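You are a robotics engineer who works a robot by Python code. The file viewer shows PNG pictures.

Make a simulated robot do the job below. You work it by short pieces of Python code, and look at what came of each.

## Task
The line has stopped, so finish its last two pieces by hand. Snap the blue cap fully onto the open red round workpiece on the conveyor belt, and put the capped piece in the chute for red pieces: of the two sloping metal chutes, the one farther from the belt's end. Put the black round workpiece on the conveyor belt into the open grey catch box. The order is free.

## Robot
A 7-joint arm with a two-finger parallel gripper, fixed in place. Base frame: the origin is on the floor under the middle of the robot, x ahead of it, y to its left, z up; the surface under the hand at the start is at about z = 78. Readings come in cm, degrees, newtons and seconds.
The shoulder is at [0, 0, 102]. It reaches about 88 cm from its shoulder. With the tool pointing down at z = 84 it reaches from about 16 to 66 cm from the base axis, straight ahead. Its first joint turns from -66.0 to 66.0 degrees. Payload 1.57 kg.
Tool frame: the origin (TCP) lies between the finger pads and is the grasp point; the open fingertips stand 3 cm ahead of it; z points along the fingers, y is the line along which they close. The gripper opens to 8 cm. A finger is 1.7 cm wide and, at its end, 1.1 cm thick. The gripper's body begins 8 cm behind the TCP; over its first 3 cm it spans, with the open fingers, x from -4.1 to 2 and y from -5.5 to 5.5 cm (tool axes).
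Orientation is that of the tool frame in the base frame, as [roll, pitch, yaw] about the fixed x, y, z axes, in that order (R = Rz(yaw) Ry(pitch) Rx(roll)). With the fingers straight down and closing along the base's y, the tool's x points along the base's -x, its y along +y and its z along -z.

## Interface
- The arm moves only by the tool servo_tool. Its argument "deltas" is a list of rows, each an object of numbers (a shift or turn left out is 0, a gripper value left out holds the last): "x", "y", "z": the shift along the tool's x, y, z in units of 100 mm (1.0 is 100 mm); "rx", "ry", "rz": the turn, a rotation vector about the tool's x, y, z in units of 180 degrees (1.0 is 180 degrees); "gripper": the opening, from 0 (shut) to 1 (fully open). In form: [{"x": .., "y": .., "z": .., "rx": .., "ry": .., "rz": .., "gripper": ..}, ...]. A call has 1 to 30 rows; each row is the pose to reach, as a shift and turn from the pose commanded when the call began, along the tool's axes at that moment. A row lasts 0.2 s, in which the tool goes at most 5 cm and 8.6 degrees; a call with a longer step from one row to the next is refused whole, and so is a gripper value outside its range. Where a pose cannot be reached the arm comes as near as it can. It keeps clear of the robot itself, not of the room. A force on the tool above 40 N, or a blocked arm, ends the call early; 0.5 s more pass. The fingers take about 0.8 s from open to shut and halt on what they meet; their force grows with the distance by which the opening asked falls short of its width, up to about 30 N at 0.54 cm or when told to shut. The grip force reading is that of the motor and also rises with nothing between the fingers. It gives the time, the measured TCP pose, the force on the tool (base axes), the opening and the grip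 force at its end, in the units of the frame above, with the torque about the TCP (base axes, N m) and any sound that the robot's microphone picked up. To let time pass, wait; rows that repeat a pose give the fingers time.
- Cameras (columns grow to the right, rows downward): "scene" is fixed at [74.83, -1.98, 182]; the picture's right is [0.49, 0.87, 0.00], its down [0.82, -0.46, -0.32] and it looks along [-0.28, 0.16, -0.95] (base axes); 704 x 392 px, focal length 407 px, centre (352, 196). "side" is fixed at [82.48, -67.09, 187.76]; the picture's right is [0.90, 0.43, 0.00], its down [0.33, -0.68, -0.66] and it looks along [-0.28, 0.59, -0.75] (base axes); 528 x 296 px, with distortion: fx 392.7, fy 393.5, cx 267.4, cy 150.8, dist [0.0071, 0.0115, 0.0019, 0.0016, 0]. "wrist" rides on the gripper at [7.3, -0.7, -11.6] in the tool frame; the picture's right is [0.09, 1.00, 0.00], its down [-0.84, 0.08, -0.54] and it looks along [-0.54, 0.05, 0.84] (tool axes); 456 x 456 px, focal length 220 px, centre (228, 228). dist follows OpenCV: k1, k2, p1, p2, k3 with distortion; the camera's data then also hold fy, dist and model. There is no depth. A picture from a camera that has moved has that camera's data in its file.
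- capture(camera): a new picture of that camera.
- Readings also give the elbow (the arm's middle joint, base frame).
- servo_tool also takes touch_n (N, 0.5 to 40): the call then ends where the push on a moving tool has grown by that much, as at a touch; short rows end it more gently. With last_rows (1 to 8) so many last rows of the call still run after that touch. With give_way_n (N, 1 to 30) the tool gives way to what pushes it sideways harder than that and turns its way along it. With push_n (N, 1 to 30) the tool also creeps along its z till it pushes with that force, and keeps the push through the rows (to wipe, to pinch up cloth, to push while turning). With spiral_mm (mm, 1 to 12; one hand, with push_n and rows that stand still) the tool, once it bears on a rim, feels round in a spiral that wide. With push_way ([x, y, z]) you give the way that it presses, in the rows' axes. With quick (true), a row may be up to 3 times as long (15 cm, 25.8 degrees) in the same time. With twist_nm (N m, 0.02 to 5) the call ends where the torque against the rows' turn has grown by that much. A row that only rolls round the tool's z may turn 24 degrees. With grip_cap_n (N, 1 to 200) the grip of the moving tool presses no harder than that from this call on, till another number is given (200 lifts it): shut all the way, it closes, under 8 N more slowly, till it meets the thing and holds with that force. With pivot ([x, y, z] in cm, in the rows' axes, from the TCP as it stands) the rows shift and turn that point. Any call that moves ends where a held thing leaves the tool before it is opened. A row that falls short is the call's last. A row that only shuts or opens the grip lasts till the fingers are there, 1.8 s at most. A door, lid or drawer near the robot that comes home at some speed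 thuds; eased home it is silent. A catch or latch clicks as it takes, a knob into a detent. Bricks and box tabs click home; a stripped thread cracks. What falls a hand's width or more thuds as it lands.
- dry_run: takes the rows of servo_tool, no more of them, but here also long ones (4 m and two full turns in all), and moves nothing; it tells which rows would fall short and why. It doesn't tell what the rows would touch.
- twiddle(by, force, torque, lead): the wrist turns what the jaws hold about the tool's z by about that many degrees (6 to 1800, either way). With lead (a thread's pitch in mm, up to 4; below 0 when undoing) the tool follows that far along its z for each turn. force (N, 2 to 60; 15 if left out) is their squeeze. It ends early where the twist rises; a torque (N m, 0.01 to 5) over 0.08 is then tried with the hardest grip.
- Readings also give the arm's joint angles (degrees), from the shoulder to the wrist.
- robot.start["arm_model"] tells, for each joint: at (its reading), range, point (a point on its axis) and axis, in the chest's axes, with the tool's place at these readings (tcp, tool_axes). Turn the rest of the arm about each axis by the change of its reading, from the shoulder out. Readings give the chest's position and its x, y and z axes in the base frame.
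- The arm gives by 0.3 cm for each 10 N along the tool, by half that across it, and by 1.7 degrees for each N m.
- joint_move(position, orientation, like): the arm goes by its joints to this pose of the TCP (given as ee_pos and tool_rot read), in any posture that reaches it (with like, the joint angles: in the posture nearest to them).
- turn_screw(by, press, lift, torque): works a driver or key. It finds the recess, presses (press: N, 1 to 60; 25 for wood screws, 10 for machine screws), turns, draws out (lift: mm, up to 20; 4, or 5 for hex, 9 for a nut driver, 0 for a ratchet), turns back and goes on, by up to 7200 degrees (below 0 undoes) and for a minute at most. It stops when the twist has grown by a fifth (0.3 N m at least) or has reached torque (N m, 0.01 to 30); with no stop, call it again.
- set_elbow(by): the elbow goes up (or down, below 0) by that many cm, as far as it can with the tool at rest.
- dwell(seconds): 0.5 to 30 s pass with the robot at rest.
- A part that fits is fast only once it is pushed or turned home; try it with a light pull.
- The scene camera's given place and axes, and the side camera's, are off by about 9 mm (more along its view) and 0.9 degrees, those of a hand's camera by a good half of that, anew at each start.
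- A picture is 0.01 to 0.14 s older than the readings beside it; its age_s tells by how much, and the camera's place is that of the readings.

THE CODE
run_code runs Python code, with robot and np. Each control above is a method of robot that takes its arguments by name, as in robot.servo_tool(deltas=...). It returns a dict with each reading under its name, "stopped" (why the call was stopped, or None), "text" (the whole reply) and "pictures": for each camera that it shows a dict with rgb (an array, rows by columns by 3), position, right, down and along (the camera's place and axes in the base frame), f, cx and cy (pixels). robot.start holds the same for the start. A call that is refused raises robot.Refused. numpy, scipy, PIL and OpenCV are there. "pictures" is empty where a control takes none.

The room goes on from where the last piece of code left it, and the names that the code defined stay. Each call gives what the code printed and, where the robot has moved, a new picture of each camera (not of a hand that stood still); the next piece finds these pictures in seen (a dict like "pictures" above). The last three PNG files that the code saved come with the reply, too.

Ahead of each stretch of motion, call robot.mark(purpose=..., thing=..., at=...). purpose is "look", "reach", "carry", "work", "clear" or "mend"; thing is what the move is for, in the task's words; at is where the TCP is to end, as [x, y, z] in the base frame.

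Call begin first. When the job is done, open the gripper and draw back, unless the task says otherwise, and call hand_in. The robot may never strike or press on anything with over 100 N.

Request:
begin()

```text
The code runs in /workdir/runs/start0.
time_s: 0.0
ee_pos: [32.56, 32.29, 113.88]
tool_rot: [179.9, 0.0, 179.9]
ft_force: [-0.5, 0.2, -0.5]
moment: [0.04, 0.02, 0.01]
gripper_width: 8.01
finger_force: 0.0
joint angles: [-44.8, 20.9, 3.1, 69.9, 0.0, 86.2, 44.8]
elbow: [12.02, 11.85, 134.83]
chest position: [-0.08, -0.05, 101.96]
chest axes: [[1.0, -0.0002, 0.0], [0.0002, 1.0, 0.0], [0.0, 0.0, 1.0]]
at 0 s; pictures: scene, wrist, side
```

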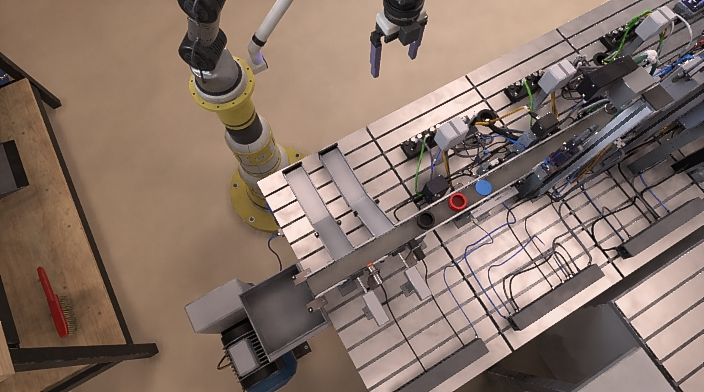

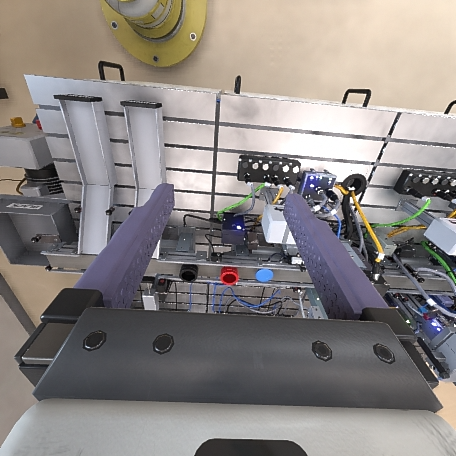

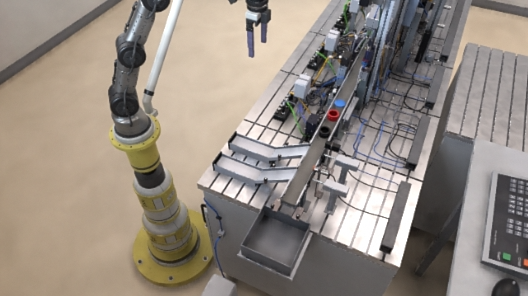

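```python
from PIL import Image
import cv2
S=robot.start
print(S.keys())
print(S['text'])
print(S['arm_model'])
for k,p in S['pictures'].items():
    print(k,{a:(b if a!='rgb' else b.shape) for a,b in p.items()})
def crop(p,box,s,name):
    im=Image.fromarray(p['rgb']).crop(box)
    im=im.resize((im.width*s,im.height*s),Image.BICUBIC); im.save(name)
P0=S['pictures']
crop(P0['scene'],(220,110,540,370),4,'a.png')
crop(P0['side'],(190,70,400,290),5,'b.png')
crop(P0['wrist'],(0,70,340,320),4,'c.png')
```

```text
dict_keys(['stopped', 'text', 'time_s', 'ee_pos', 'tool_rot', 'ft_force', 'moment', 'gripper_width', 'finger_force', 'joint angles', 'elbow', 'chest position', 'chest axes', 'pictures', 'arm_model'])
time_s: 0.0
ee_pos: [32.56, 32.29, 113.88]
tool_rot: [179.9, 0.0, 179.9]
ft_force: [-0.5, 0.2, -0.5]
moment: [0.04, 0.02, 0.01]
gripper_width: 8.01
finger_force: 0.0
joint angles: [-44.8, 20.9, 3.1, 69.9, 0.0, 86.2, 44.8]
elbow: [12.02, 11.85, 134.83]
chest position: [-0.08, -0.05, 101.96]
chest axes: [[1.0, -0.0002, 0.0], [0.0002, 1.0, 0.0], [0.0, 0.0, 1.0]]
{'at': [-44.79, 20.86, 3.07, 69.85, -0.01, 86.22, 44.81], 'range': [[-64.0, 64.0], [-84.0, 118.0], [-26.0, 95.0], [2.0, 147.0], [-164.0, 164.0], [-115.0, 115.0], [-172.0, 172.0]], 'point': [[0.0, 0.0, -11.8], [0.0, 0.0, 0.0], [4.67, 4.64, 17.27], [11.85, 11.76, 33.0], [18.56, 18.43, 35.24], [32.55, 32.31, 33.94], [32.55, 32.31, 27.34]], 'axis': [[0.0, 0.0, -1.0], [-0.7045, 0.7097, 0.0], [-0.7045, 0.7097, 0.0], [-0.7045, 0.7097, 0.0], [0.7081, 0.703, -0.066], [-0.7046, 0.7097, -0.0001], [0.0001, -0.0001, -1.0]], 'slides': [False, False, False, False, False, False, False], 'tcp': [32.55, 32.31, 11.84], 'tool_axes': [[-1.0, 0.0002, -0.0001], [0.0002, 1.0, -0.0001], [0.0001, -0.0001, -1.0]]}
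scene {'position': array([ 74.83,  -1.98, 182.  ]), 'right': array([0.4913, 0.871 , 0.    ]), 'down': array([ 0.8241, -0.4649, -0.3235]), 'along': array([-0.2818,  0.1589, -0.9462]), 'f': 407.4, 'cx': 352.0, 'cy': 196.0, 'age_s': 0.034, 'rgb': (392, 704, 3)}
wrist {'position': array([ 25.08,  31.55, 125.49]), 'right': array([-0.091 ,  0.9959,  0.0011]), 'down': array([0.8359, 0.0757, 0.5437]), 'along': array([ 0.5413,  0.0503, -0.8393]), 'f': 219.7, 'cx': 228.0, 'cy': 228.0, 'age_s': 0.033, 'rgb': (456, 456, 3)}
side {'position': array([ 82.48, -67.09, 187.76]), 'right': array([0.9011, 0.4336, 0.    ]), 'down': array([ 0.3273, -0.68  , -0.6561]), 'along': array([-0.2845,  0.5912, -0.7547]), 'f': 392.7, 'cx': 267.4, 'cy': 150.8, 'fy': 393.5, 'dist': array([0.0071, 0.0115, 0.0019, 0.0016, 0.    ]), 'model': 'radial', 'age_s': 0.052, 'rgb': (296, 528, 3)}
at 0 s; pictures: a.png, b.png, c.png
```

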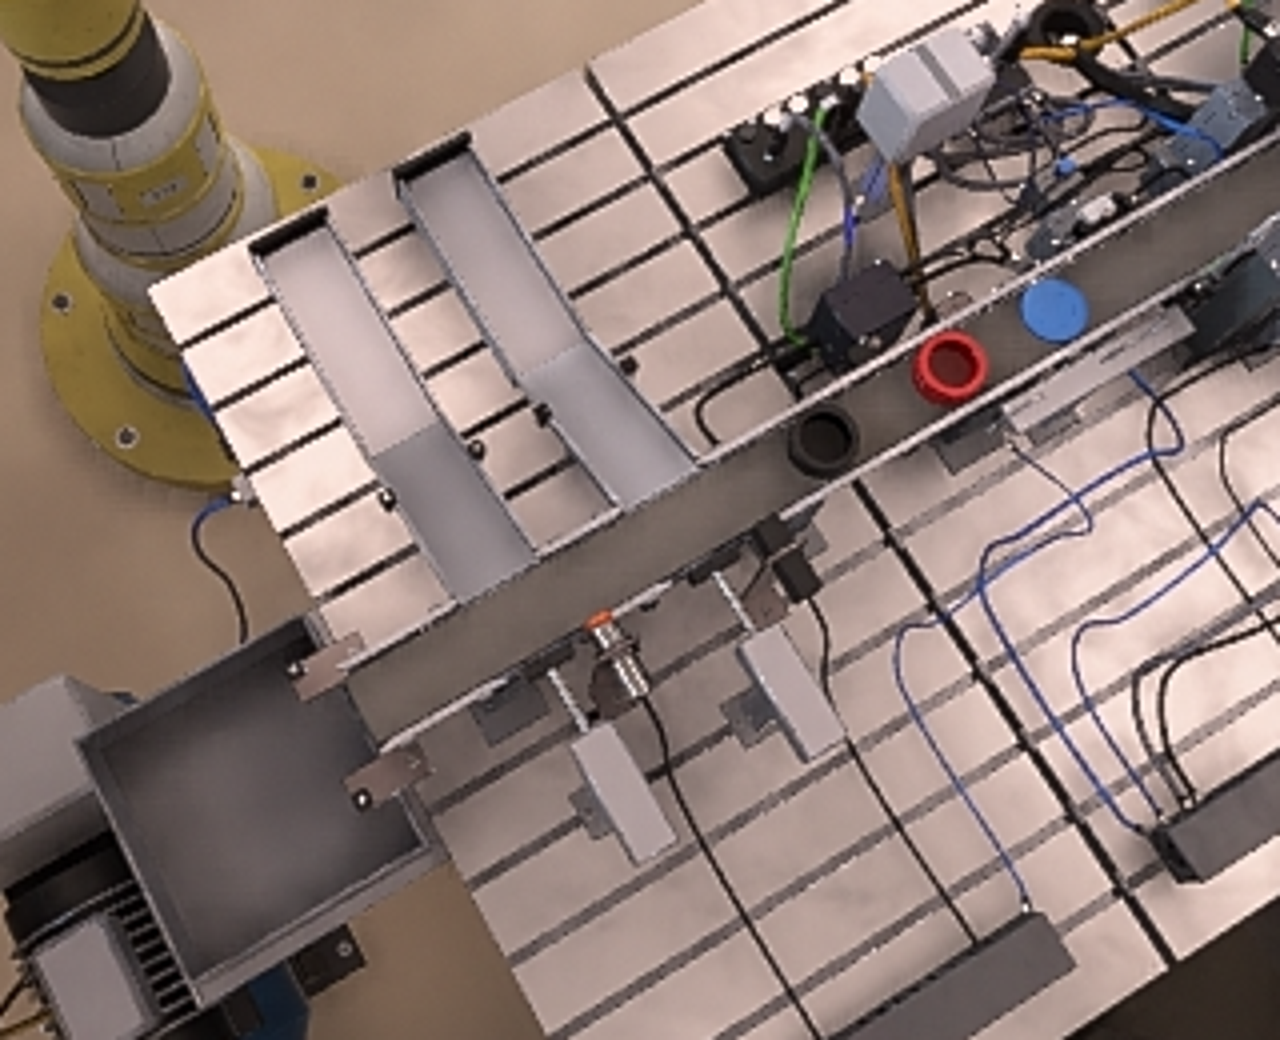

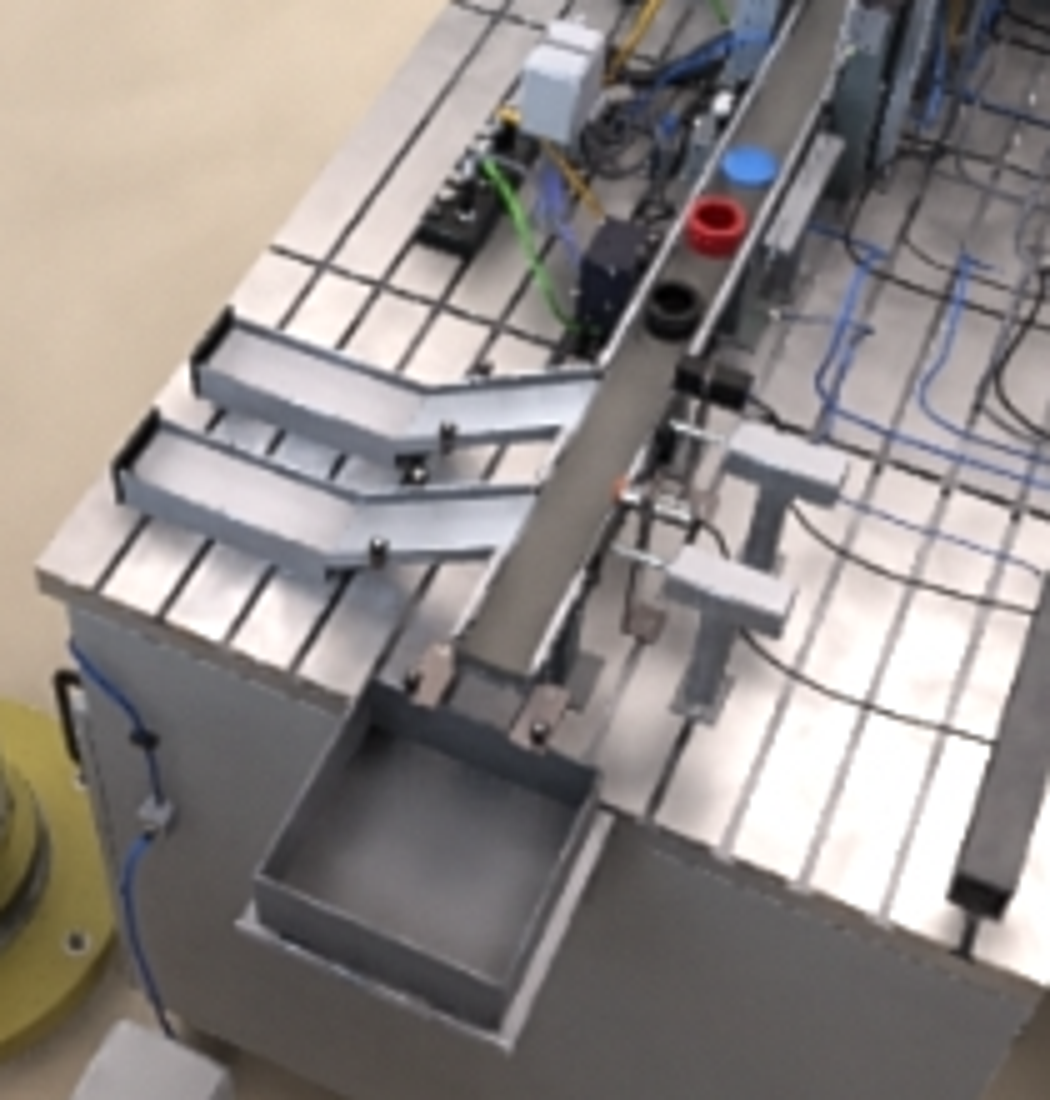

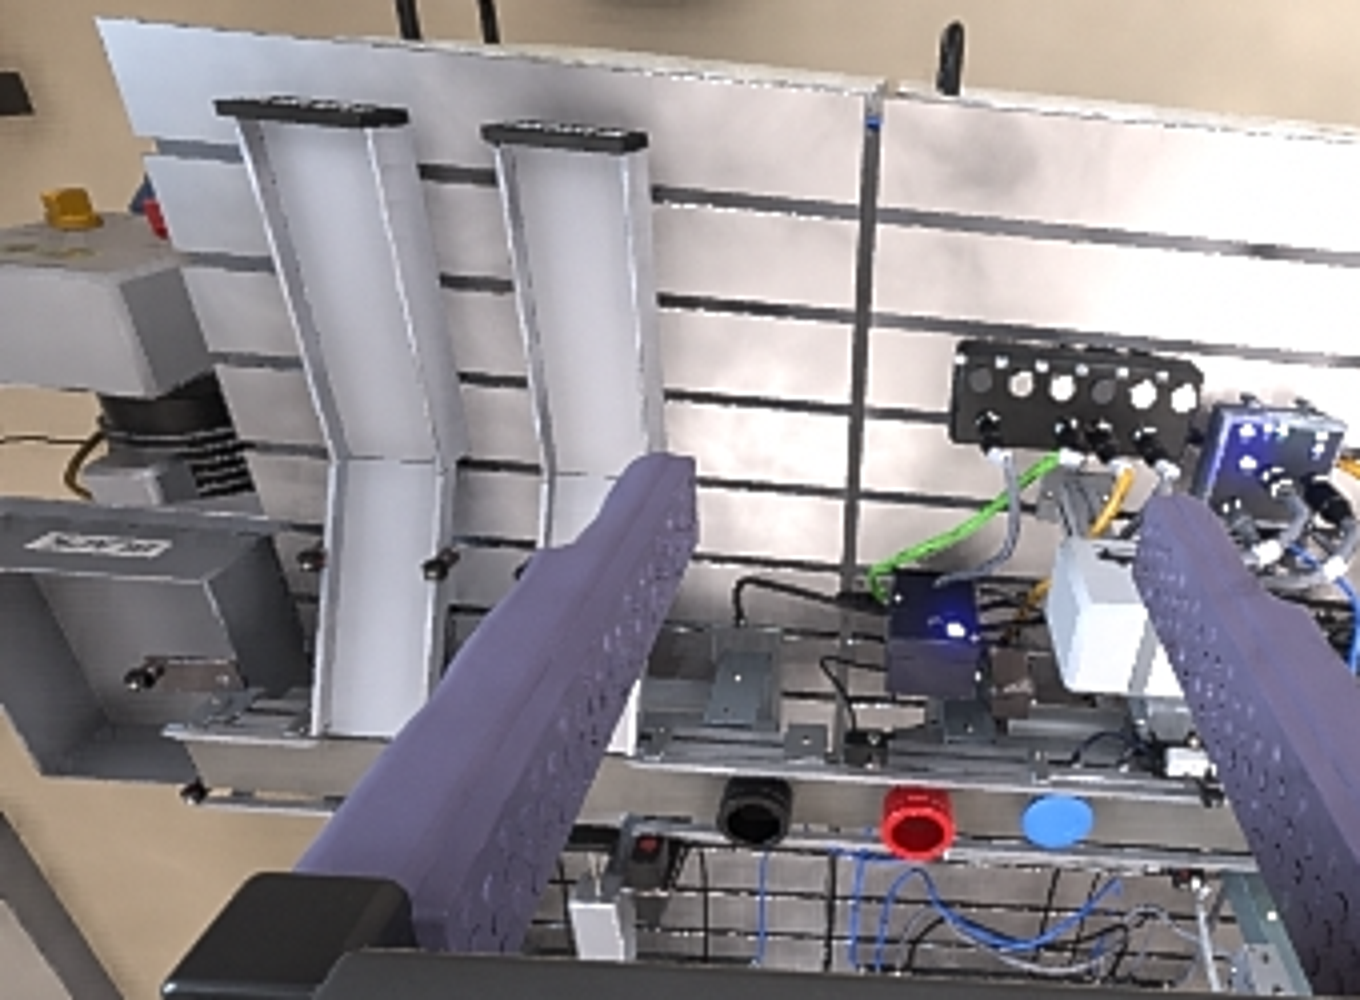

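```python
def ray(p,u,v):
    if 'dist' in p:
        K=np.array([[p['f'],0,p['cx']],[0,p['fy'],p['cy']],[0,0,1]])
        x,y=cv2.undistortPoints(np.array([[[u,v]]],float),K,p['dist'])[0,0]
    else:
        x=(u-p['cx'])/p['f']; y=(v-p['cy'])/p['f']
    d=p['along']+x*p['right']+y*p['down']
    return np.array(p['position'],float),d/np.linalg.norm(d)
def proj(p,X):
    d=np.array(X,float)-p['position']
    x=d@p['right']/(d@p['along']); y=d@p['down']/(d@p['along'])
    if 'dist' in p:
        k1,k2,p1,p2,k3=p['dist']; r2=x*x+y*y
        s=1+k1*r2+k2*r2*r2+k3*r2**3
        x,y=x*s+2*p1*x*y+p2*(r2+2*x*x), y*s+p1*(r2+2*y*y)+2*p2*x*y
        return np.array([p['cx']+p['f']*x,p['cy']+p['fy']*y]).T
    return np.array([p['cx']+p['f']*x,p['cy']+p['f']*y]).T
def tri(obs):
    A=np.zeros((3,3));b=np.zeros(3);R=[]
    for p,u,v in obs:
        o,d=ray(p,u,v);M=np.eye(3)-np.outer(d,d);A+=M;b+=M@o;R.append((o,M))
    X=np.linalg.solve(A,b)
    return X.round(2),[round(float(np.linalg.norm(M@(X-o))),2) for o,M in R]
def onz(p,u,v,z):
    o,d=ray(p,u,v);return (o+d*(z-o[2])/d[2]).round(2)
sc,si,wr=P0['scene'],P0['side'],P0['wrist']
A=lambda u,v:(sc,220+u/4,110+v/4)
B=lambda u,v:(si,190+u/5,70+v/5)
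C=lambda u,v:(wr,u/4,70+v/4)
pts={'cap':[A(1054,310),B(749,164),C(1058,821)],
'red':[A(951,368),B(717,215),C(918,832)],
'black':[A(824,440),B(674,300),C(754,822)],
'tablecorner':[A(150,288),B(37,565),C(98,19)],
'ch1 endL':[A(250,245),B(113,465),C(217,103)],
'ch1 endR':[A(325,208),B(157,412),C(408,112)],
'ch2 endL':[A(394,172),B(191,357),C(484,128)],
'ch2 endR':[A(468,134),B(231,307),C(647,135)],
'ch1 kneeL':[A(375,460),B(330,557),C(335,458)],
'ch2 kneeL':[A(520,383),B(395,443),C(547,472)],
'ch2 kneeR':[A(586,340),B(432,387)],
'ch1 topL':[A(457,603),B(497,548),C(316,735)],
'ch2 topL':[A(620,508),B(570,422)],
'ch2 topR':[A(698,463),B(603,368),C(632,752)],
'box1':[A(78,740),B(255,875)],
'box2':[A(200,1000),B(507,990),C(42,775)],
'box3':[A(308,615),B(370,678),C(205,580)],
'box4':[A(428,848),B(597,772)],
'seam':[A(588,66),B(272,246),C(878,88)],
}
for k,o in pts.items(): print(k,tri(o), tri(o[:2]) )
crop(sc,(405,165,505,240),12,'a.png')
crop(si,(305,90,360,145),18,'b.png')
crop(wr,(170,250,290,300),11,'c.png')
```

```text
cap (array([60.19, 42.75, 89.42]), [0.85, 0.79, 0.37]) (array([60.36, 41.84, 90.33]), [0.76, 0.76])
red (array([60.33, 34.76, 90.91]), [0.97, 0.88, 0.38]) (array([60.59, 33.61, 92.29]), [0.83, 0.83])
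black (array([60.44, 25.79, 90.78]), [0.84, 0.86, 0.38]) (array([60.57, 25.04, 91.71]), [0.79, 0.79])
tablecorner (array([26.62, -4.91, 77.7 ]), [0.83, 0.99, 0.21]) (array([26.77, -5.09, 78.19]), [0.9, 0.9])
ch1 endL (array([29.04,  2.24, 82.03]), [0.86, 1.03, 0.2]) (array([29.08,  2.09, 82.31]), [0.94, 0.94])
ch1 endR (array([28.53,  8.71, 80.19]), [1.0, 1.15, 0.82]) (array([29.25,  7.65, 82.26]), [0.83, 0.83])
ch2 endL (array([28.98, 13.25, 82.04]), [0.94, 1.06, 0.27]) (array([29.29, 12.8 , 82.86]), [0.97, 0.97])
ch2 endR (array([28.6 , 19.62, 80.96]), [1.03, 1.05, 0.59]) (array([29.36, 18.48, 82.81]), [0.86, 0.86])
ch1 kneeL (array([45.67,  2.51, 80.92]), [1.05, 0.95, 0.11]) (array([45.75,  2.5 , 81.04]), [1.0, 1.0])
ch2 kneeL (array([45.5 , 13.42, 80.71]), [1.21, 1.2, 0.14]) (array([45.76, 13.03, 81.53]), [1.18, 1.18])
ch2 kneeR (array([45.95, 18.04, 82.62]), [0.86, 0.86]) (array([45.95, 18.04, 82.62]), [0.86, 0.86])
ch1 topL (array([57.81,  2.46, 89.1 ]), [0.97, 1.13, 0.24]) (array([57.79,  2.26, 89.39]), [1.04, 1.04])
ch2 topL (array([57.98, 13.05, 90.28]), [0.81, 0.81]) (array([57.98, 13.05, 90.28]), [0.81, 0.81])
ch2 topR (array([57.78, 19.09, 89.05]), [0.8, 0.74, 0.23]) (array([58.05, 18.36, 90.32]), [0.67, 0.67])
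box1 (array([ 52.76, -21.01,  82.68]), [1.01, 1.01]) (array([ 52.76, -21.01,  82.68]), [1.01, 1.01])
box2 (array([ 69.  , -21.01,  82.61]), [1.33, 1.18, 0.18]) (array([ 69.07, -20.96,  82.69]), [1.25, 1.25])
box3 (array([52.84, -5.71, 82.5 ]), [0.97, 1.05, 0.08]) (array([52.78, -5.7 , 82.39]), [1.01, 1.01])
box4 (array([68.32, -5.78, 82.63]), [1.1, 1.1]) (array([68.32, -5.78, 82.63]), [1.1, 1.1])
seam (array([26.3 , 30.02, 77.39]), [0.98, 0.88, 0.13]) (array([26.75, 29.52, 78.21]), [0.91, 0.91])
at 0 s; pictures: a.png, b.png, c.png
```

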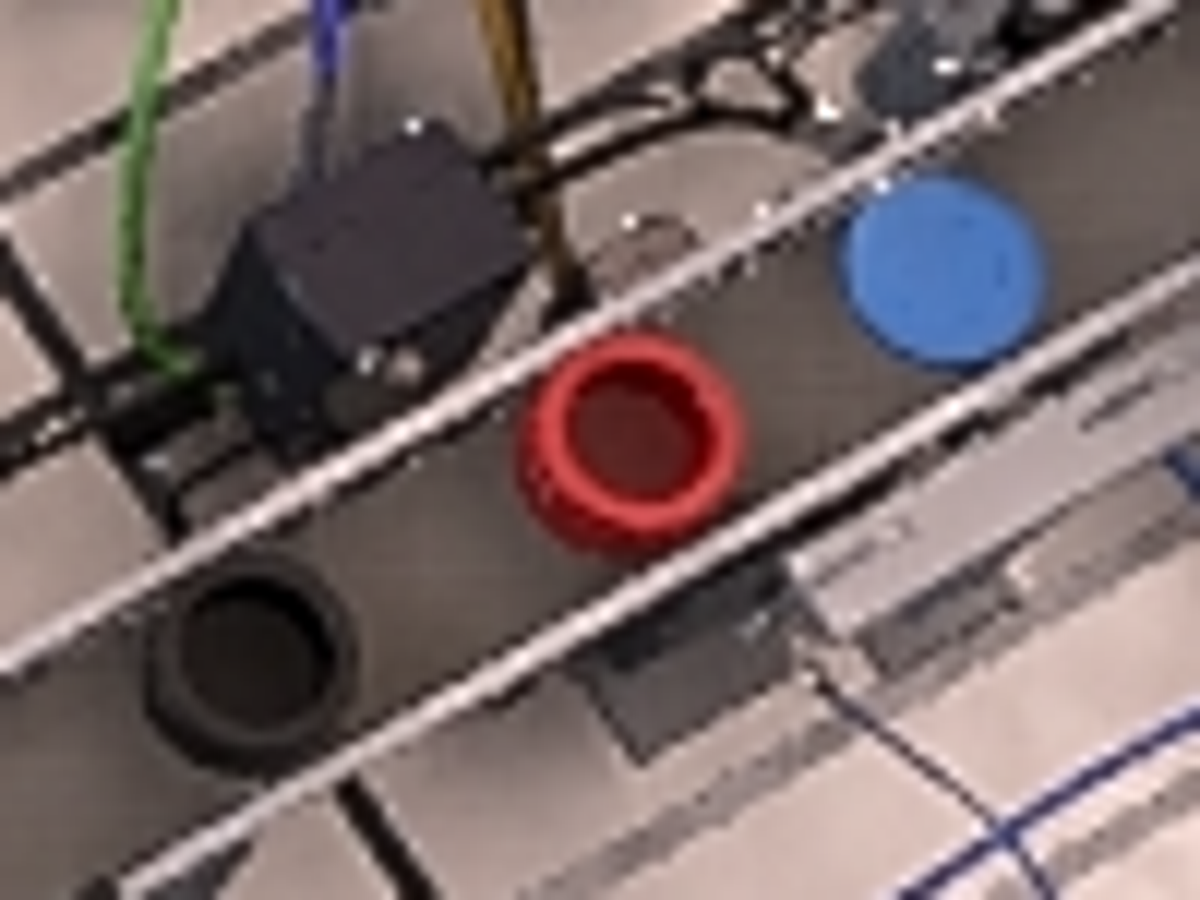

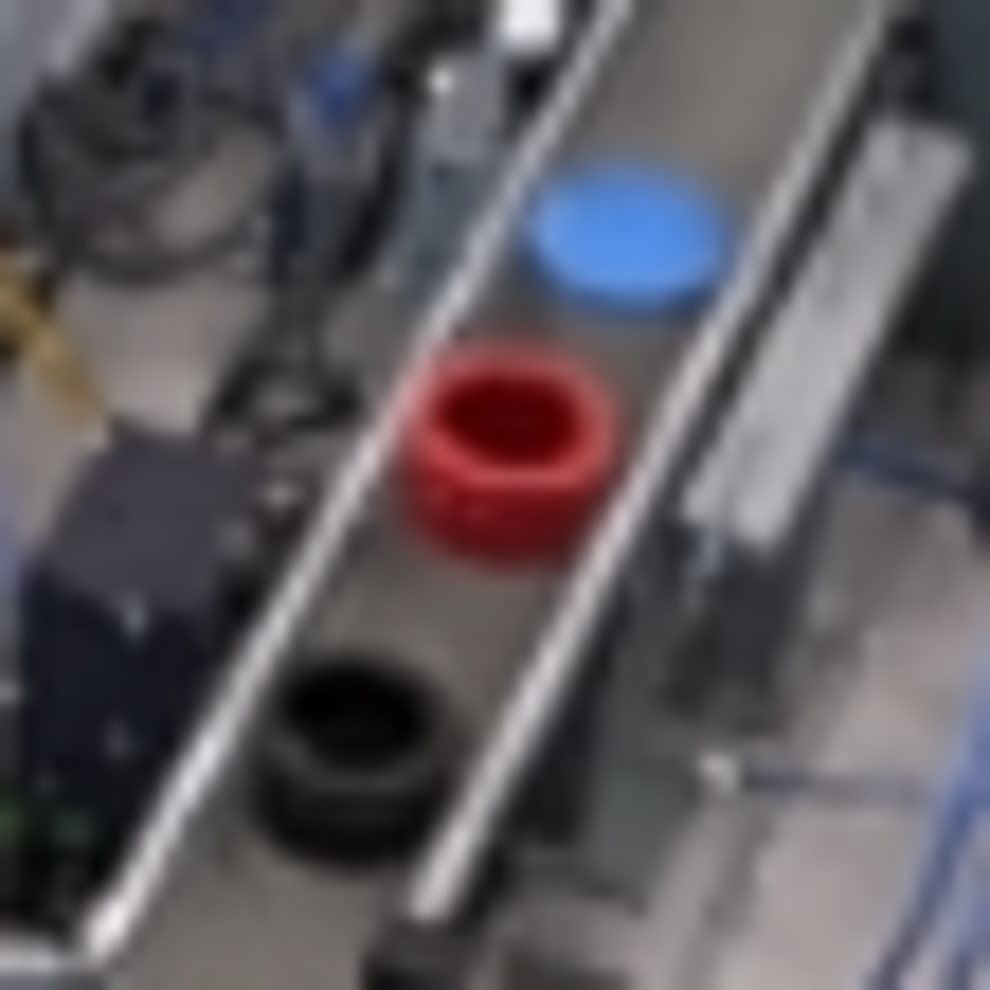

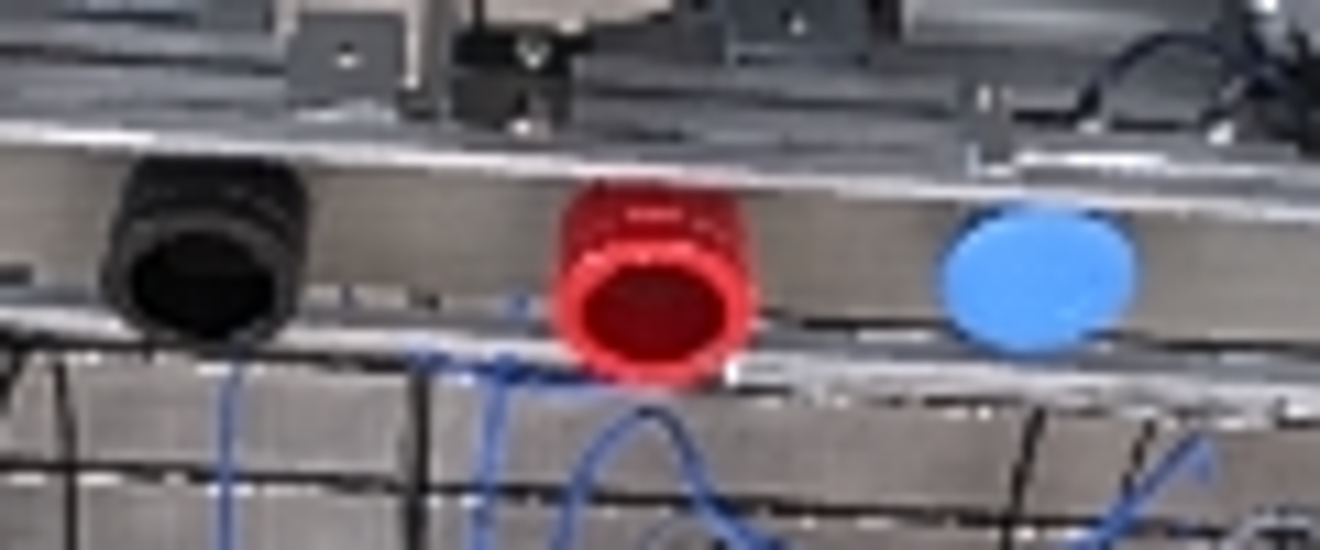

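```python
crop(sc,(395,95,575,235),7,'a.png')
crop(si,(270,40,380,140),11,'b.png')
crop(wr,(200,140,370,320),7,'c.png')
```

```text
at 0 s; pictures: a.png, b.png, c.png
```

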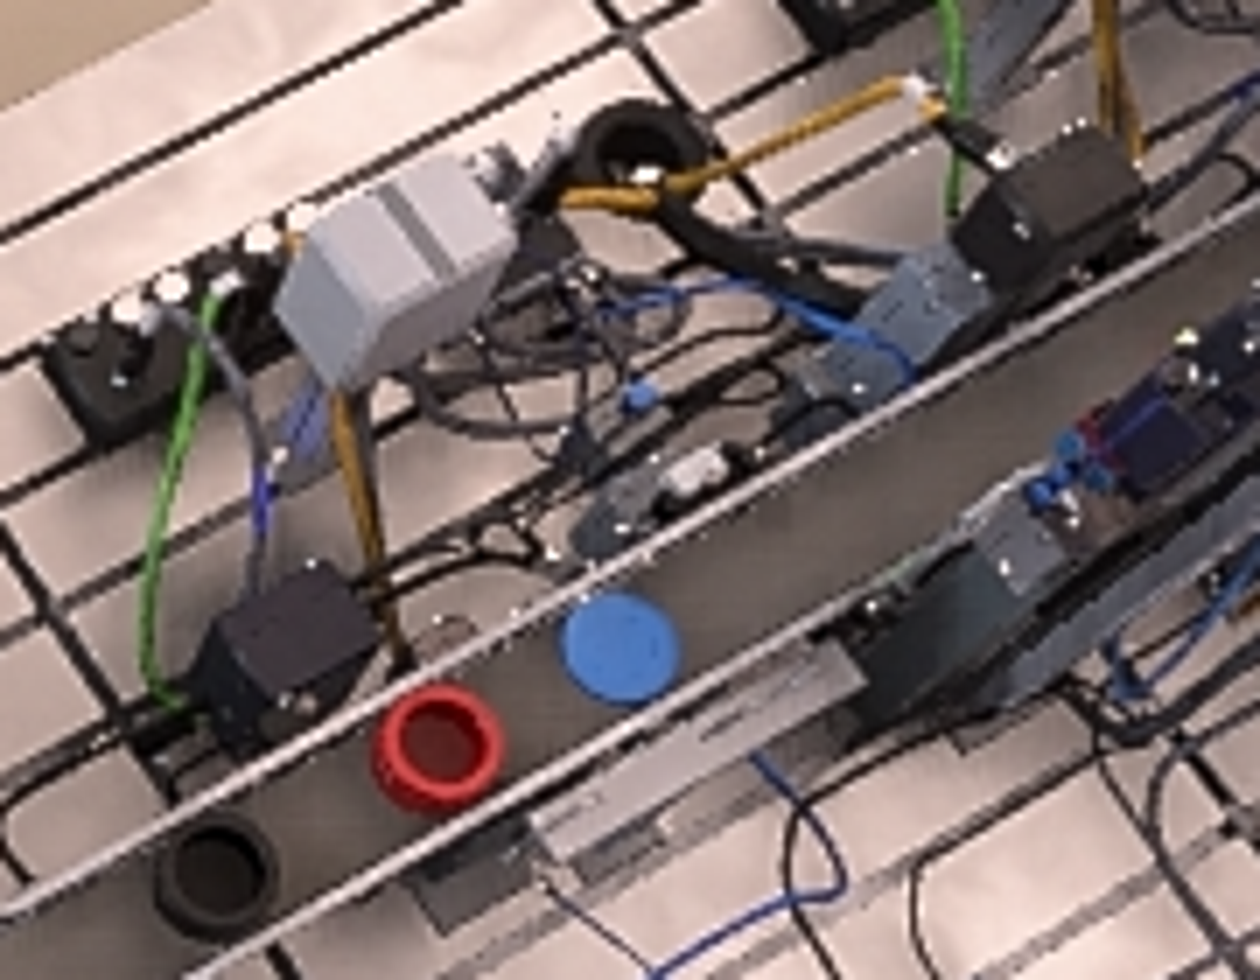

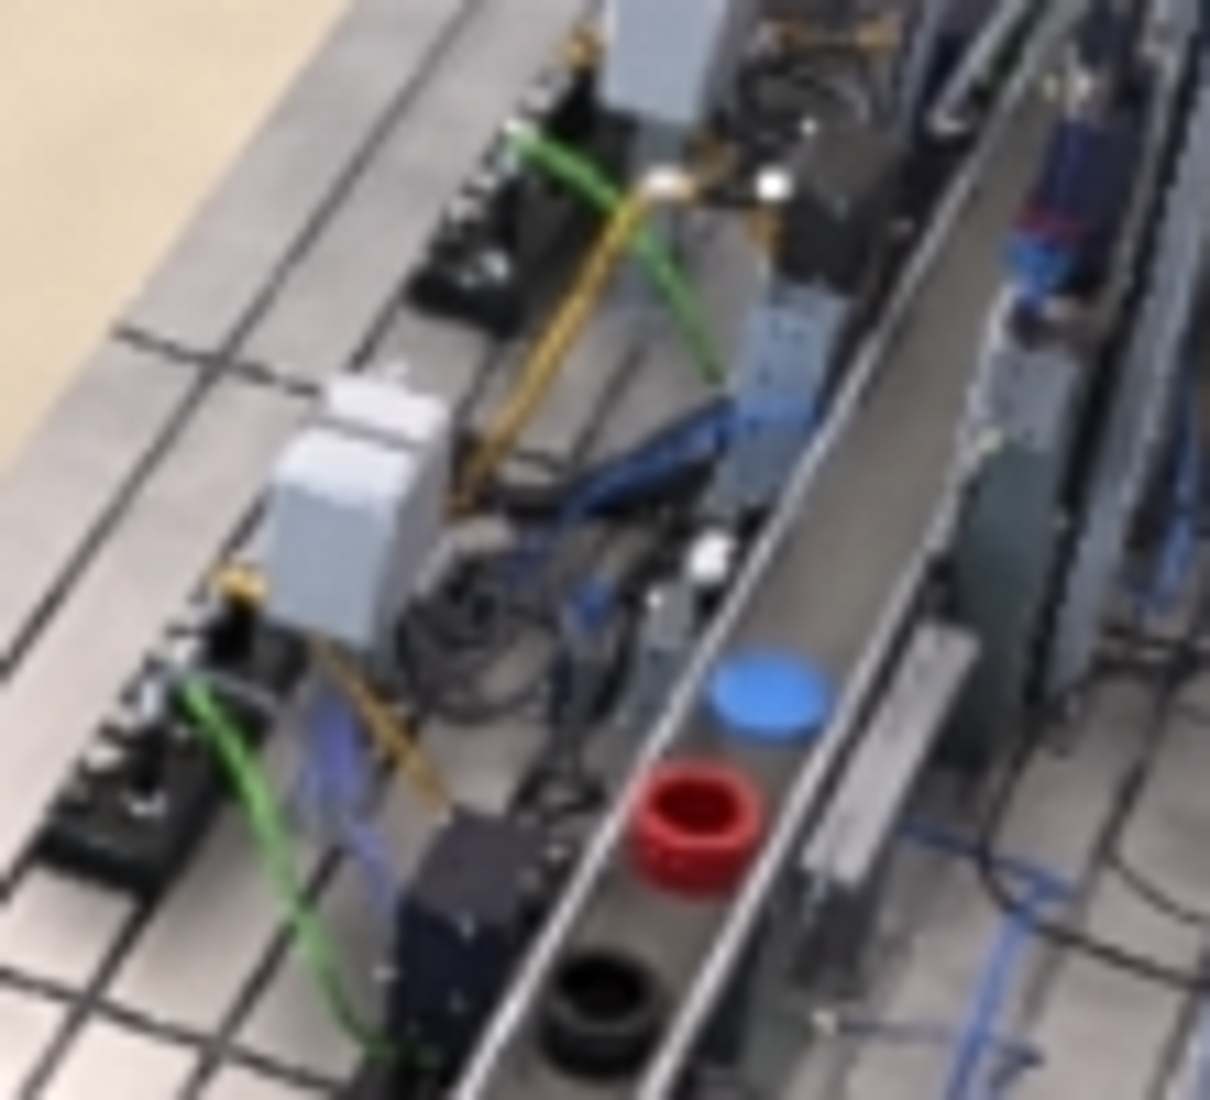

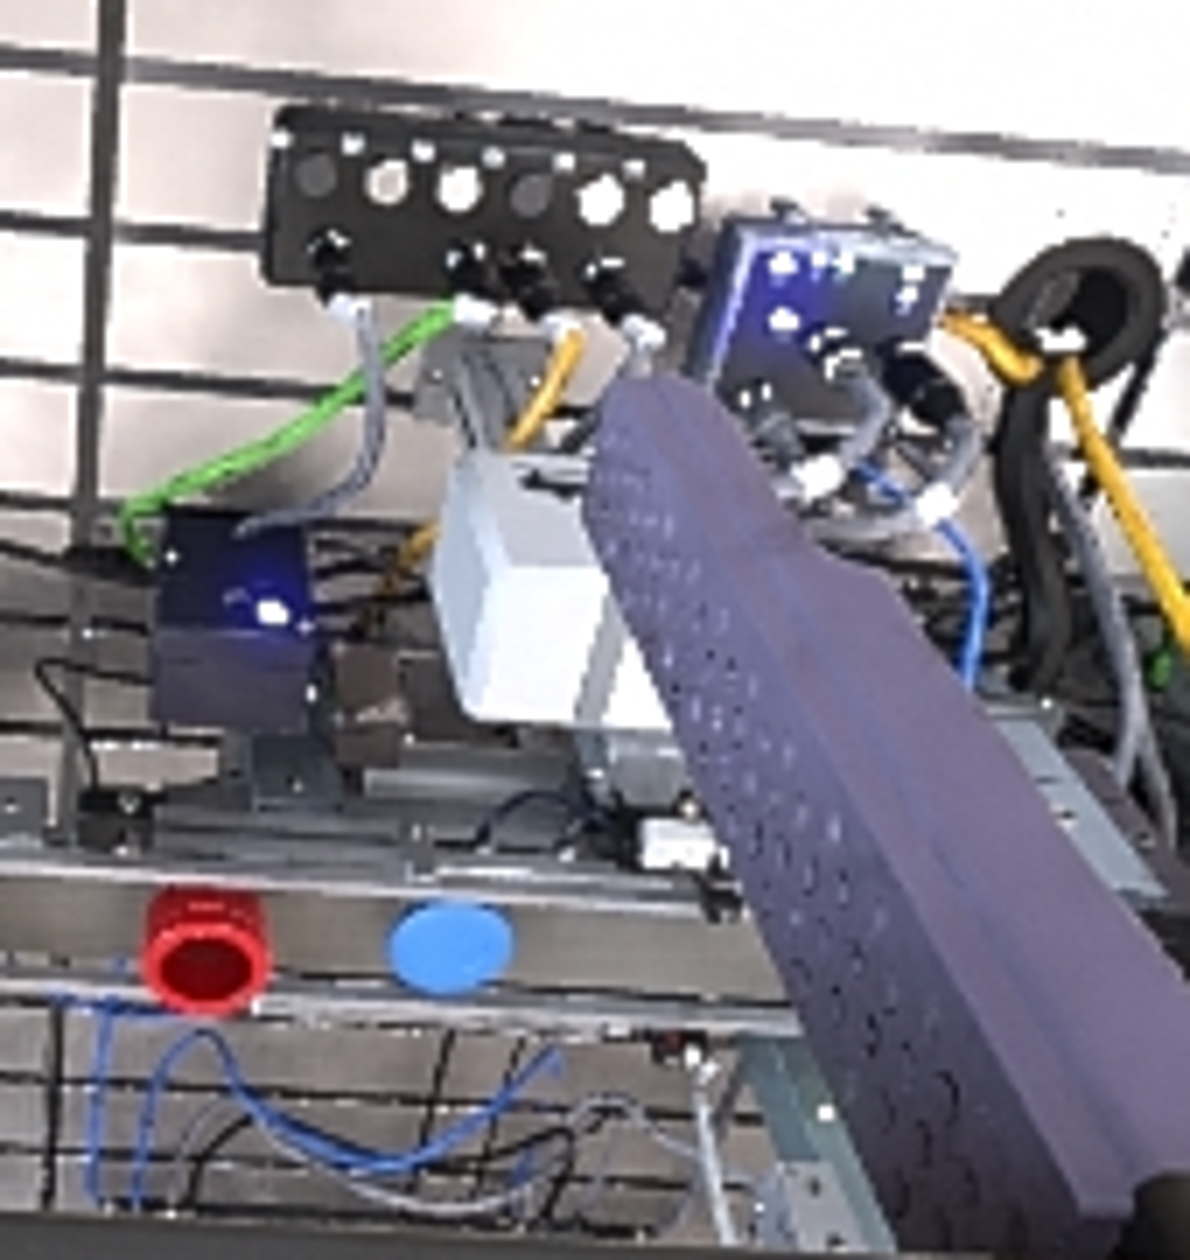

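```python
crop(sc,(350,0,450,90),12,'a.png')
crop(si,(220,0,290,70),15,'b.png')
crop(wr,(0,150,456,456),3,'c.png')
```

```text
at 0 s; pictures: a.png, b.png, c.png
```

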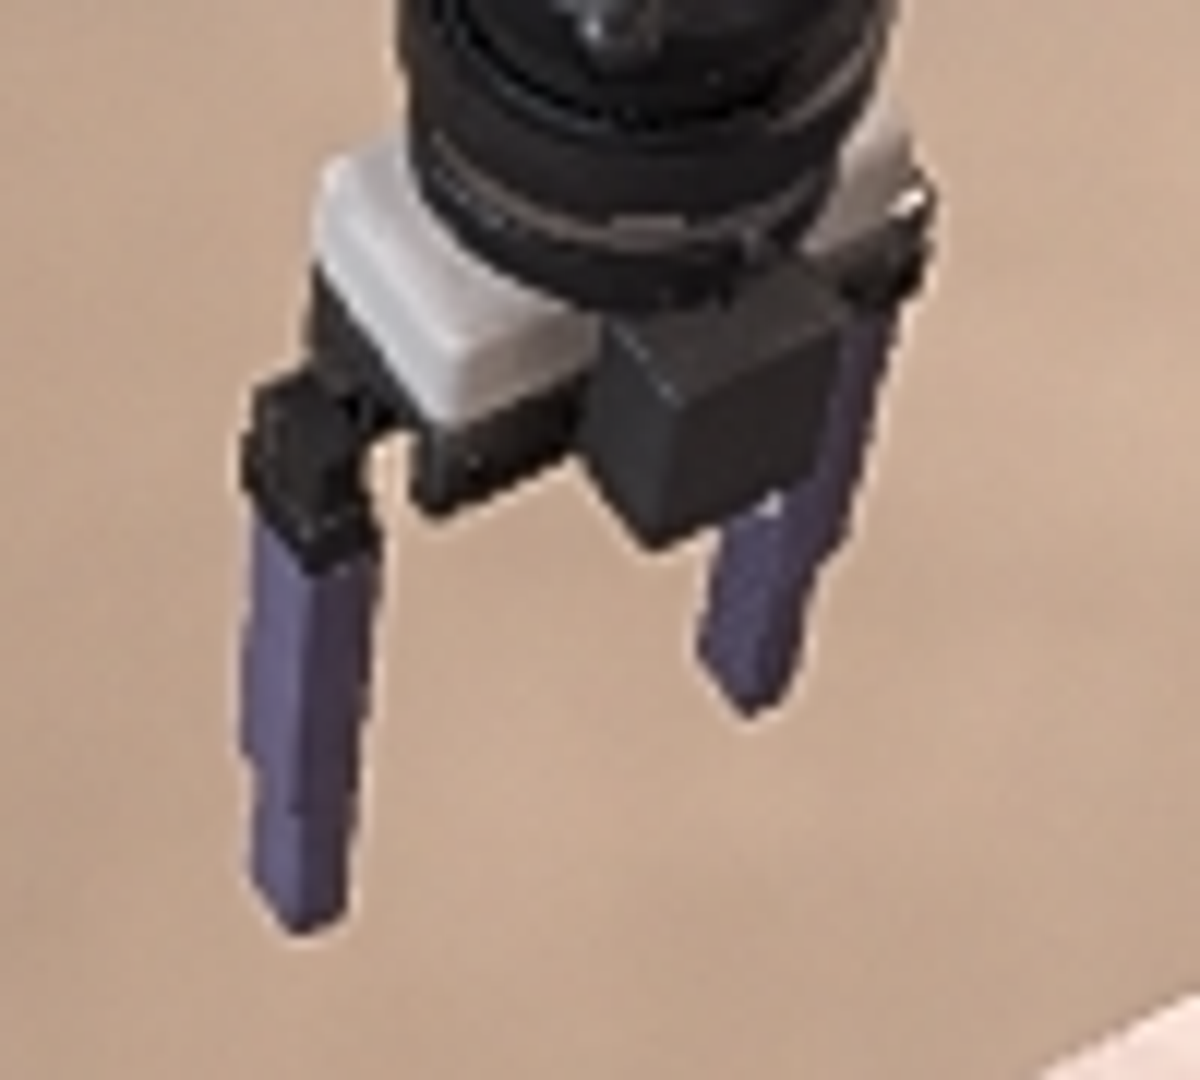

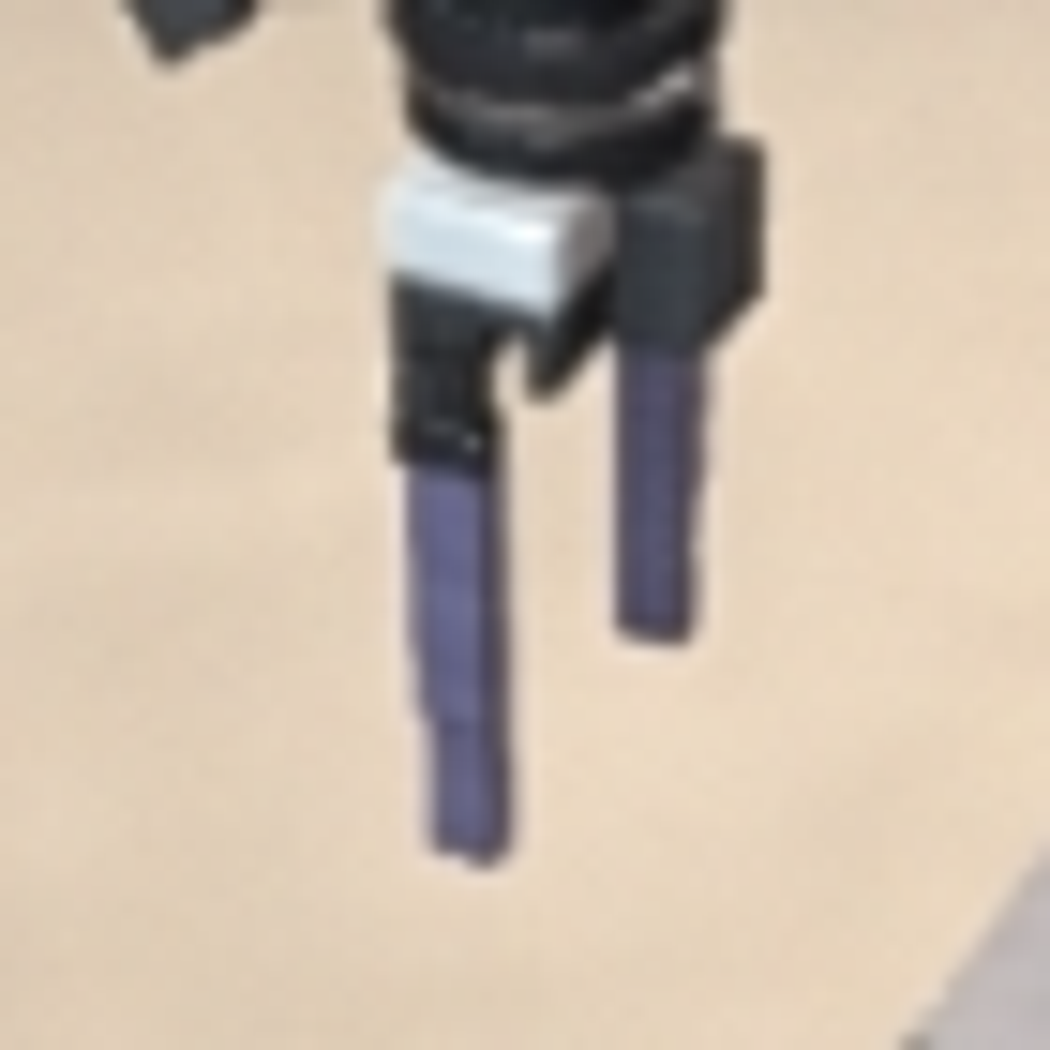

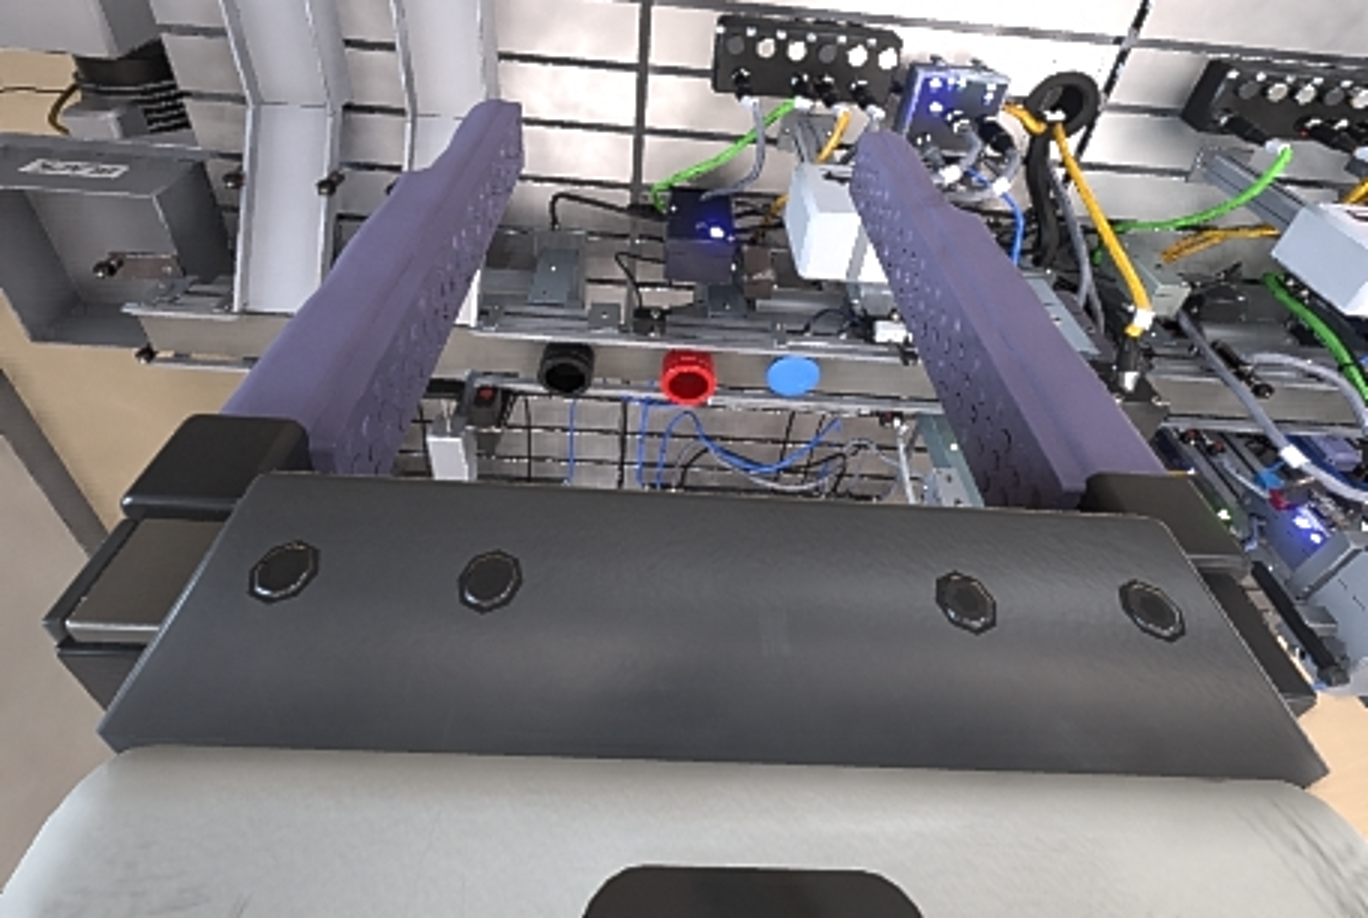

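```python
from scipy.spatial.transform import Rotation as Rot
from scipy.optimize import least_squares
def Rt(rpy): return Rot.from_euler('xyz',rpy,degrees=True).as_matrix()
def adj(p,d):
    q=dict(p);R=Rot.from_rotvec(np.radians(d[3:6])).as_matrix()
    q['position']=p['position']+d[:3]
    for k in('right','down','along'): q[k]=R@p[k]
    return q
A2=lambda u,v:(sc,395+u/7,95+v/7)
B2=lambda u,v:(si,270+u/11,40+v/11)
C2=lambda u,v:(wr,200+u/7,140+v/7)
pts['cap']=[(sc,405+943/12,165+268/12),(si,305+628/18,90+236/18),(wr,170+1040/11,250+282/11)]
pts['red']=[(sc,405+638/12,165+432/12),(si,305+510/18,90+418/18),(wr,170+655/11,250+314/11)]
pts['black']=[(sc,405+258/12,165+652/12),(si,305+355/18,90+718/18),(wr,170+203/11,250+274/11)]
pts['wb_far_lo']=[A2(378,315),B2(385,500),C2(478,715)]
pts['wb_near_lo']=[A2(312,238),B2(272,478),C2(503,567)]
pts['bb_near']=[A2(212,622),B2(405,892),C2(156,633)]
pts['bb_far']=[A2(275,695),B2(505,922),C2(152,724)]
pts['orange']=[A2(915,90),B2(665,184),(wr,1138/3,150+322/3)]
pts['green']=[A2(222,290),B2(178,665),C2(465,308)]
T0=np.array(S['ee_pos']);R0=Rt(S['tool_rot'])
known=[(T0+R0@[0,-4.55,3],[(sc,350+300/12,895/12),(si,220+470/15,848/15)]),
       (T0+R0@[0,4.55,3],[(sc,350+750/12,672/12),(si,220+658/15,630/15)]),
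       (T0+R0@[0,-4.0,3],[(wr,523/3,150+133/3)]),
       (T0+R0@[0,4.0,3],[(wr,853/3,150+160/3)])]
for X,obs in known:
    for p,u,v in obs: print(proj(p,X).round(1),round(u,1),round(v,1))
cams=[sc,si,wr]
idx=lambda p:[i for i,c in enumerate(cams) if c is p][0]
names=list(pts)
def res(x):
    cs=[adj(c,x[6*i:6*i+6]) for i,c in enumerate(cams)]
    r=[]
    for i,s in enumerate([(0.6,0.55),(0.6,0.55),(0.3,0.3)]):
        r+=list(x[6*i:6*i+3]/s[0])+list(x[6*i+3:6*i+6]/s[1])
    for j,n in enumerate(names):
        X=x[18+3*j:21+3*j]
        for p,u,v in pts[n]: r+=list((proj(cs[idx(p)],X)-[u,v])/(0.25 if n in('cap','red','black') else 0.7))
    for X,obs in known:
        for p,u,v in obs: r+=list((proj(cs[idx(p)],X)-[u,v])/(0.7))
    return np.array(r)
x0=np.r_[np.zeros(18),np.concatenate([tri(pts[n])[0] for n in names])]
sol=least_squares(res,x0,loss='soft_l1')
print(sol.x[:18].reshape(3,6).round(2),np.sqrt(np.mean(sol.fun**2)))
for j,n in enumerate(names): print(n,sol.x[18+3*j:21+3*j].round(2))
dsc,dsi,dwr=sol.x[:18].reshape(3,6)
```

```text
[376.8  71.5] 375.0 74.6
[255.6  57.7] 251.3 56.5
[414.3  53.4] 412.5 56.0
[267.7  43.2] 263.9 42.0
[174.4 201.5] 174.3 194.3
[281.5 210.4] 284.3 203.3
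[[-0.53 -0.01  0.67  0.08 -0.1  -0.57]
 [ 0.52  0.15 -0.22  0.1  -0.41 -0.14]
 [ 0.66 -0.04 -0.1  -0.03  0.11 -0.03]] 0.8138371671965613
cap [60.96 43.04 89.33]
red [60.97 35.04 90.93]
black [60.95 26.09 90.7 ]
tablecorner [27.26 -4.49 77.96]
ch1 endL [29.68  2.64 82.35]
ch1 endR [29.4   9.47 80.3 ]
ch2 endL [29.63 13.59 82.27]
ch2 endR [29.35 20.1  81.03]
ch1 kneeL [46.11  2.68 81.08]
ch2 kneeL [46.04 13.63 80.75]
ch2 kneeR [46.37 18.77 82.  ]
ch1 topL [58.33  2.72 89.12]
ch2 topL [58.44 13.61 89.81]
ch2 topR [58.26 19.27 88.98]
box1 [ 53.09 -20.66  82.39]
box2 [ 69.39 -20.89  82.68]
box3 [53.3  -5.44 82.64]
box4 [68.88 -5.48 82.41]
seam [26.86 30.16 77.53]
wb_far_lo [47.72 40.49 94.69]
wb_near_lo [43.82 40.47 94.07]
bb_near [52.21 32.67 85.34]
bb_far [55.72 32.9  85.41]
orange [49.83 62.05 94.05]
green [40.92 40.42 84.93]
at 0 s; pictures: none, as the robot has not moved
```

```python
from scipy.spatial.transform import Slerp
from scipy.interpolate import PchipInterpolator
AM=S['arm_model']
def fk(q):
    R=np.eye(3);t=np.zeros(3);P=[]
    for i in range(7):
        a=np.array(AM['axis'][i]);a=a/np.linalg.norm(a);p=np.array(AM['point'][i])
        P.append(R@p+t+[0,0,102])
        Ri=Rot.from_rotvec(a*np.radians(q[i]-AM['at'][i])).as_matrix()
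        t=t+R@(p-Ri@p);R=R@Ri
    return R@np.array(AM['tcp'])+t+[0,0,102],R@np.array(AM['tool_axes']).T,np.array(P)
DOWN=np.diag([-1.,1,-1])
def lean(th,yaw=0): return Rot.from_euler('z',yaw,degrees=True).as_matrix()@Rot.from_euler('y',-th,degrees=True).as_matrix()@DOWN
print(lean(30))
cmd={'p':T0.copy(),'R':DOWN.copy(),'g':1.0}
def row(p,R,g=None,base=None):
    b=base or cmd
    d=b['R'].T@(np.array(p)-b['p'])/10; r=Rot.from_matrix(b['R'].T@R).as_rotvec()/np.pi
    o=dict(x=float(d[0]),y=float(d[1]),z=float(d[2]),rx=float(r[0]),ry=float(r[1]),rz=float(r[2]))
    if g is not None:o['gripper']=float(np.clip(g,0,1))
    return o
def tcp_for(corner,R): return np.array(corner,float)-R@np.array([0.85,0,3.0])
for nm,c,ths in [('cap',[60.8,43,88.6],(26,28,30,32,34,36)),('red',[60.9,35,91.2],(16,18,20,22,24)),('black',[60.3,26,88.8],(0,4,6,8,10))]:
    for th in ths:
        R=lean(th);p=tcp_for(c,R);w=p-22.1*R[:,2]
        r=robot.dry_run(deltas=[row(p,R)])
        print(nm,th,p.round(1),'wrist dist',np.linalg.norm(w-[0,0,102]).round(2),'cam',(p+R@[7.3,-.7,-11.6]).round(1),r['text'][:250])
```

```text
[[-0.8660254  0.         0.5      ]
 [ 0.         1.         0.       ]
 [-0.5        0.        -0.8660254]]
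cap 26 [60.2 43.  91.7] wrist dist 67.05 cam [48.6 42.3 98.9] would fall short: row 1 (row 1: the arm is stretched; short by 1.2 cm and 1.0 degrees; no clear posture reaches the last pose from here; it does with the tool turned by [10.0, -11.0, 5.0] degrees about the base axes)
cap 28 [60.1 43.  91.6] wrist dist 66.41 cam [48.3 42.3 98.5] every row is in reach
cap 30 [60.  43.  91.6] wrist dist 65.77 cam [47.9 42.3 98. ] every row is in reach
cap 32 [59.9 43.  91.6] wrist dist 65.14 cam [47.6 42.3 97.6] every row is in reach
cap 34 [59.8 43.  91.6] wrist dist 64.53 cam [47.3 42.3 97.1] every row is in reach
cap 36 [59.7 43.  91.5] wrist dist 63.94 cam [47.  42.3 96.6] every row is in reach
red 16 [60.9 35.  94.3] wrist dist 66.42 cam [ 50.7  34.3 103.5] every row is in reach
red 18 [60.8 35.  94.3] wrist dist 65.68 cam [ 50.3  34.3 103.1] every row is in reach
red 20 [60.7 35.  94.3] wrist dist 64.94 cam [ 49.8  34.3 102.7] every row is in reach
red 22 [60.6 35.  94.3] wrist dist 64.21 cam [ 49.5  34.3 102.3] every row is in reach
red 24 [60.5 35.  94.3] wrist dist 63.48 cam [ 49.1  34.3 101.9] every row is in reach
black 0 [61.2 26.  91.8] wrist dist 67.51 cam [ 53.8  25.3 103.4] would fall short: row 1 (row 1: the arm is stretched; short by 2.0 cm and 0.0 degrees; no clear posture reaches the last pose from here; it does with the tool turned by [21.0, -21.0, 0.0] degrees about the base axes)
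black 4 [60.9 26.  91.9] wrist dist 65.92 cam [ 52.8  25.3 102.9] every row is in reach
black 6 [60.8 26.  91.9] wrist dist 65.12 cam [ 52.4  25.3 102.6] every row is in reach
black 8 [60.7 26.  91.9] wrist dist 64.33 cam [ 51.9  25.3 102.4] every row is in reach
black 10 [60.6 26.  91.9] wrist dist 63.53 cam [ 51.4  25.3 102.1] every row is in reach
at 0 s; pictures: scene, wrist, side
```

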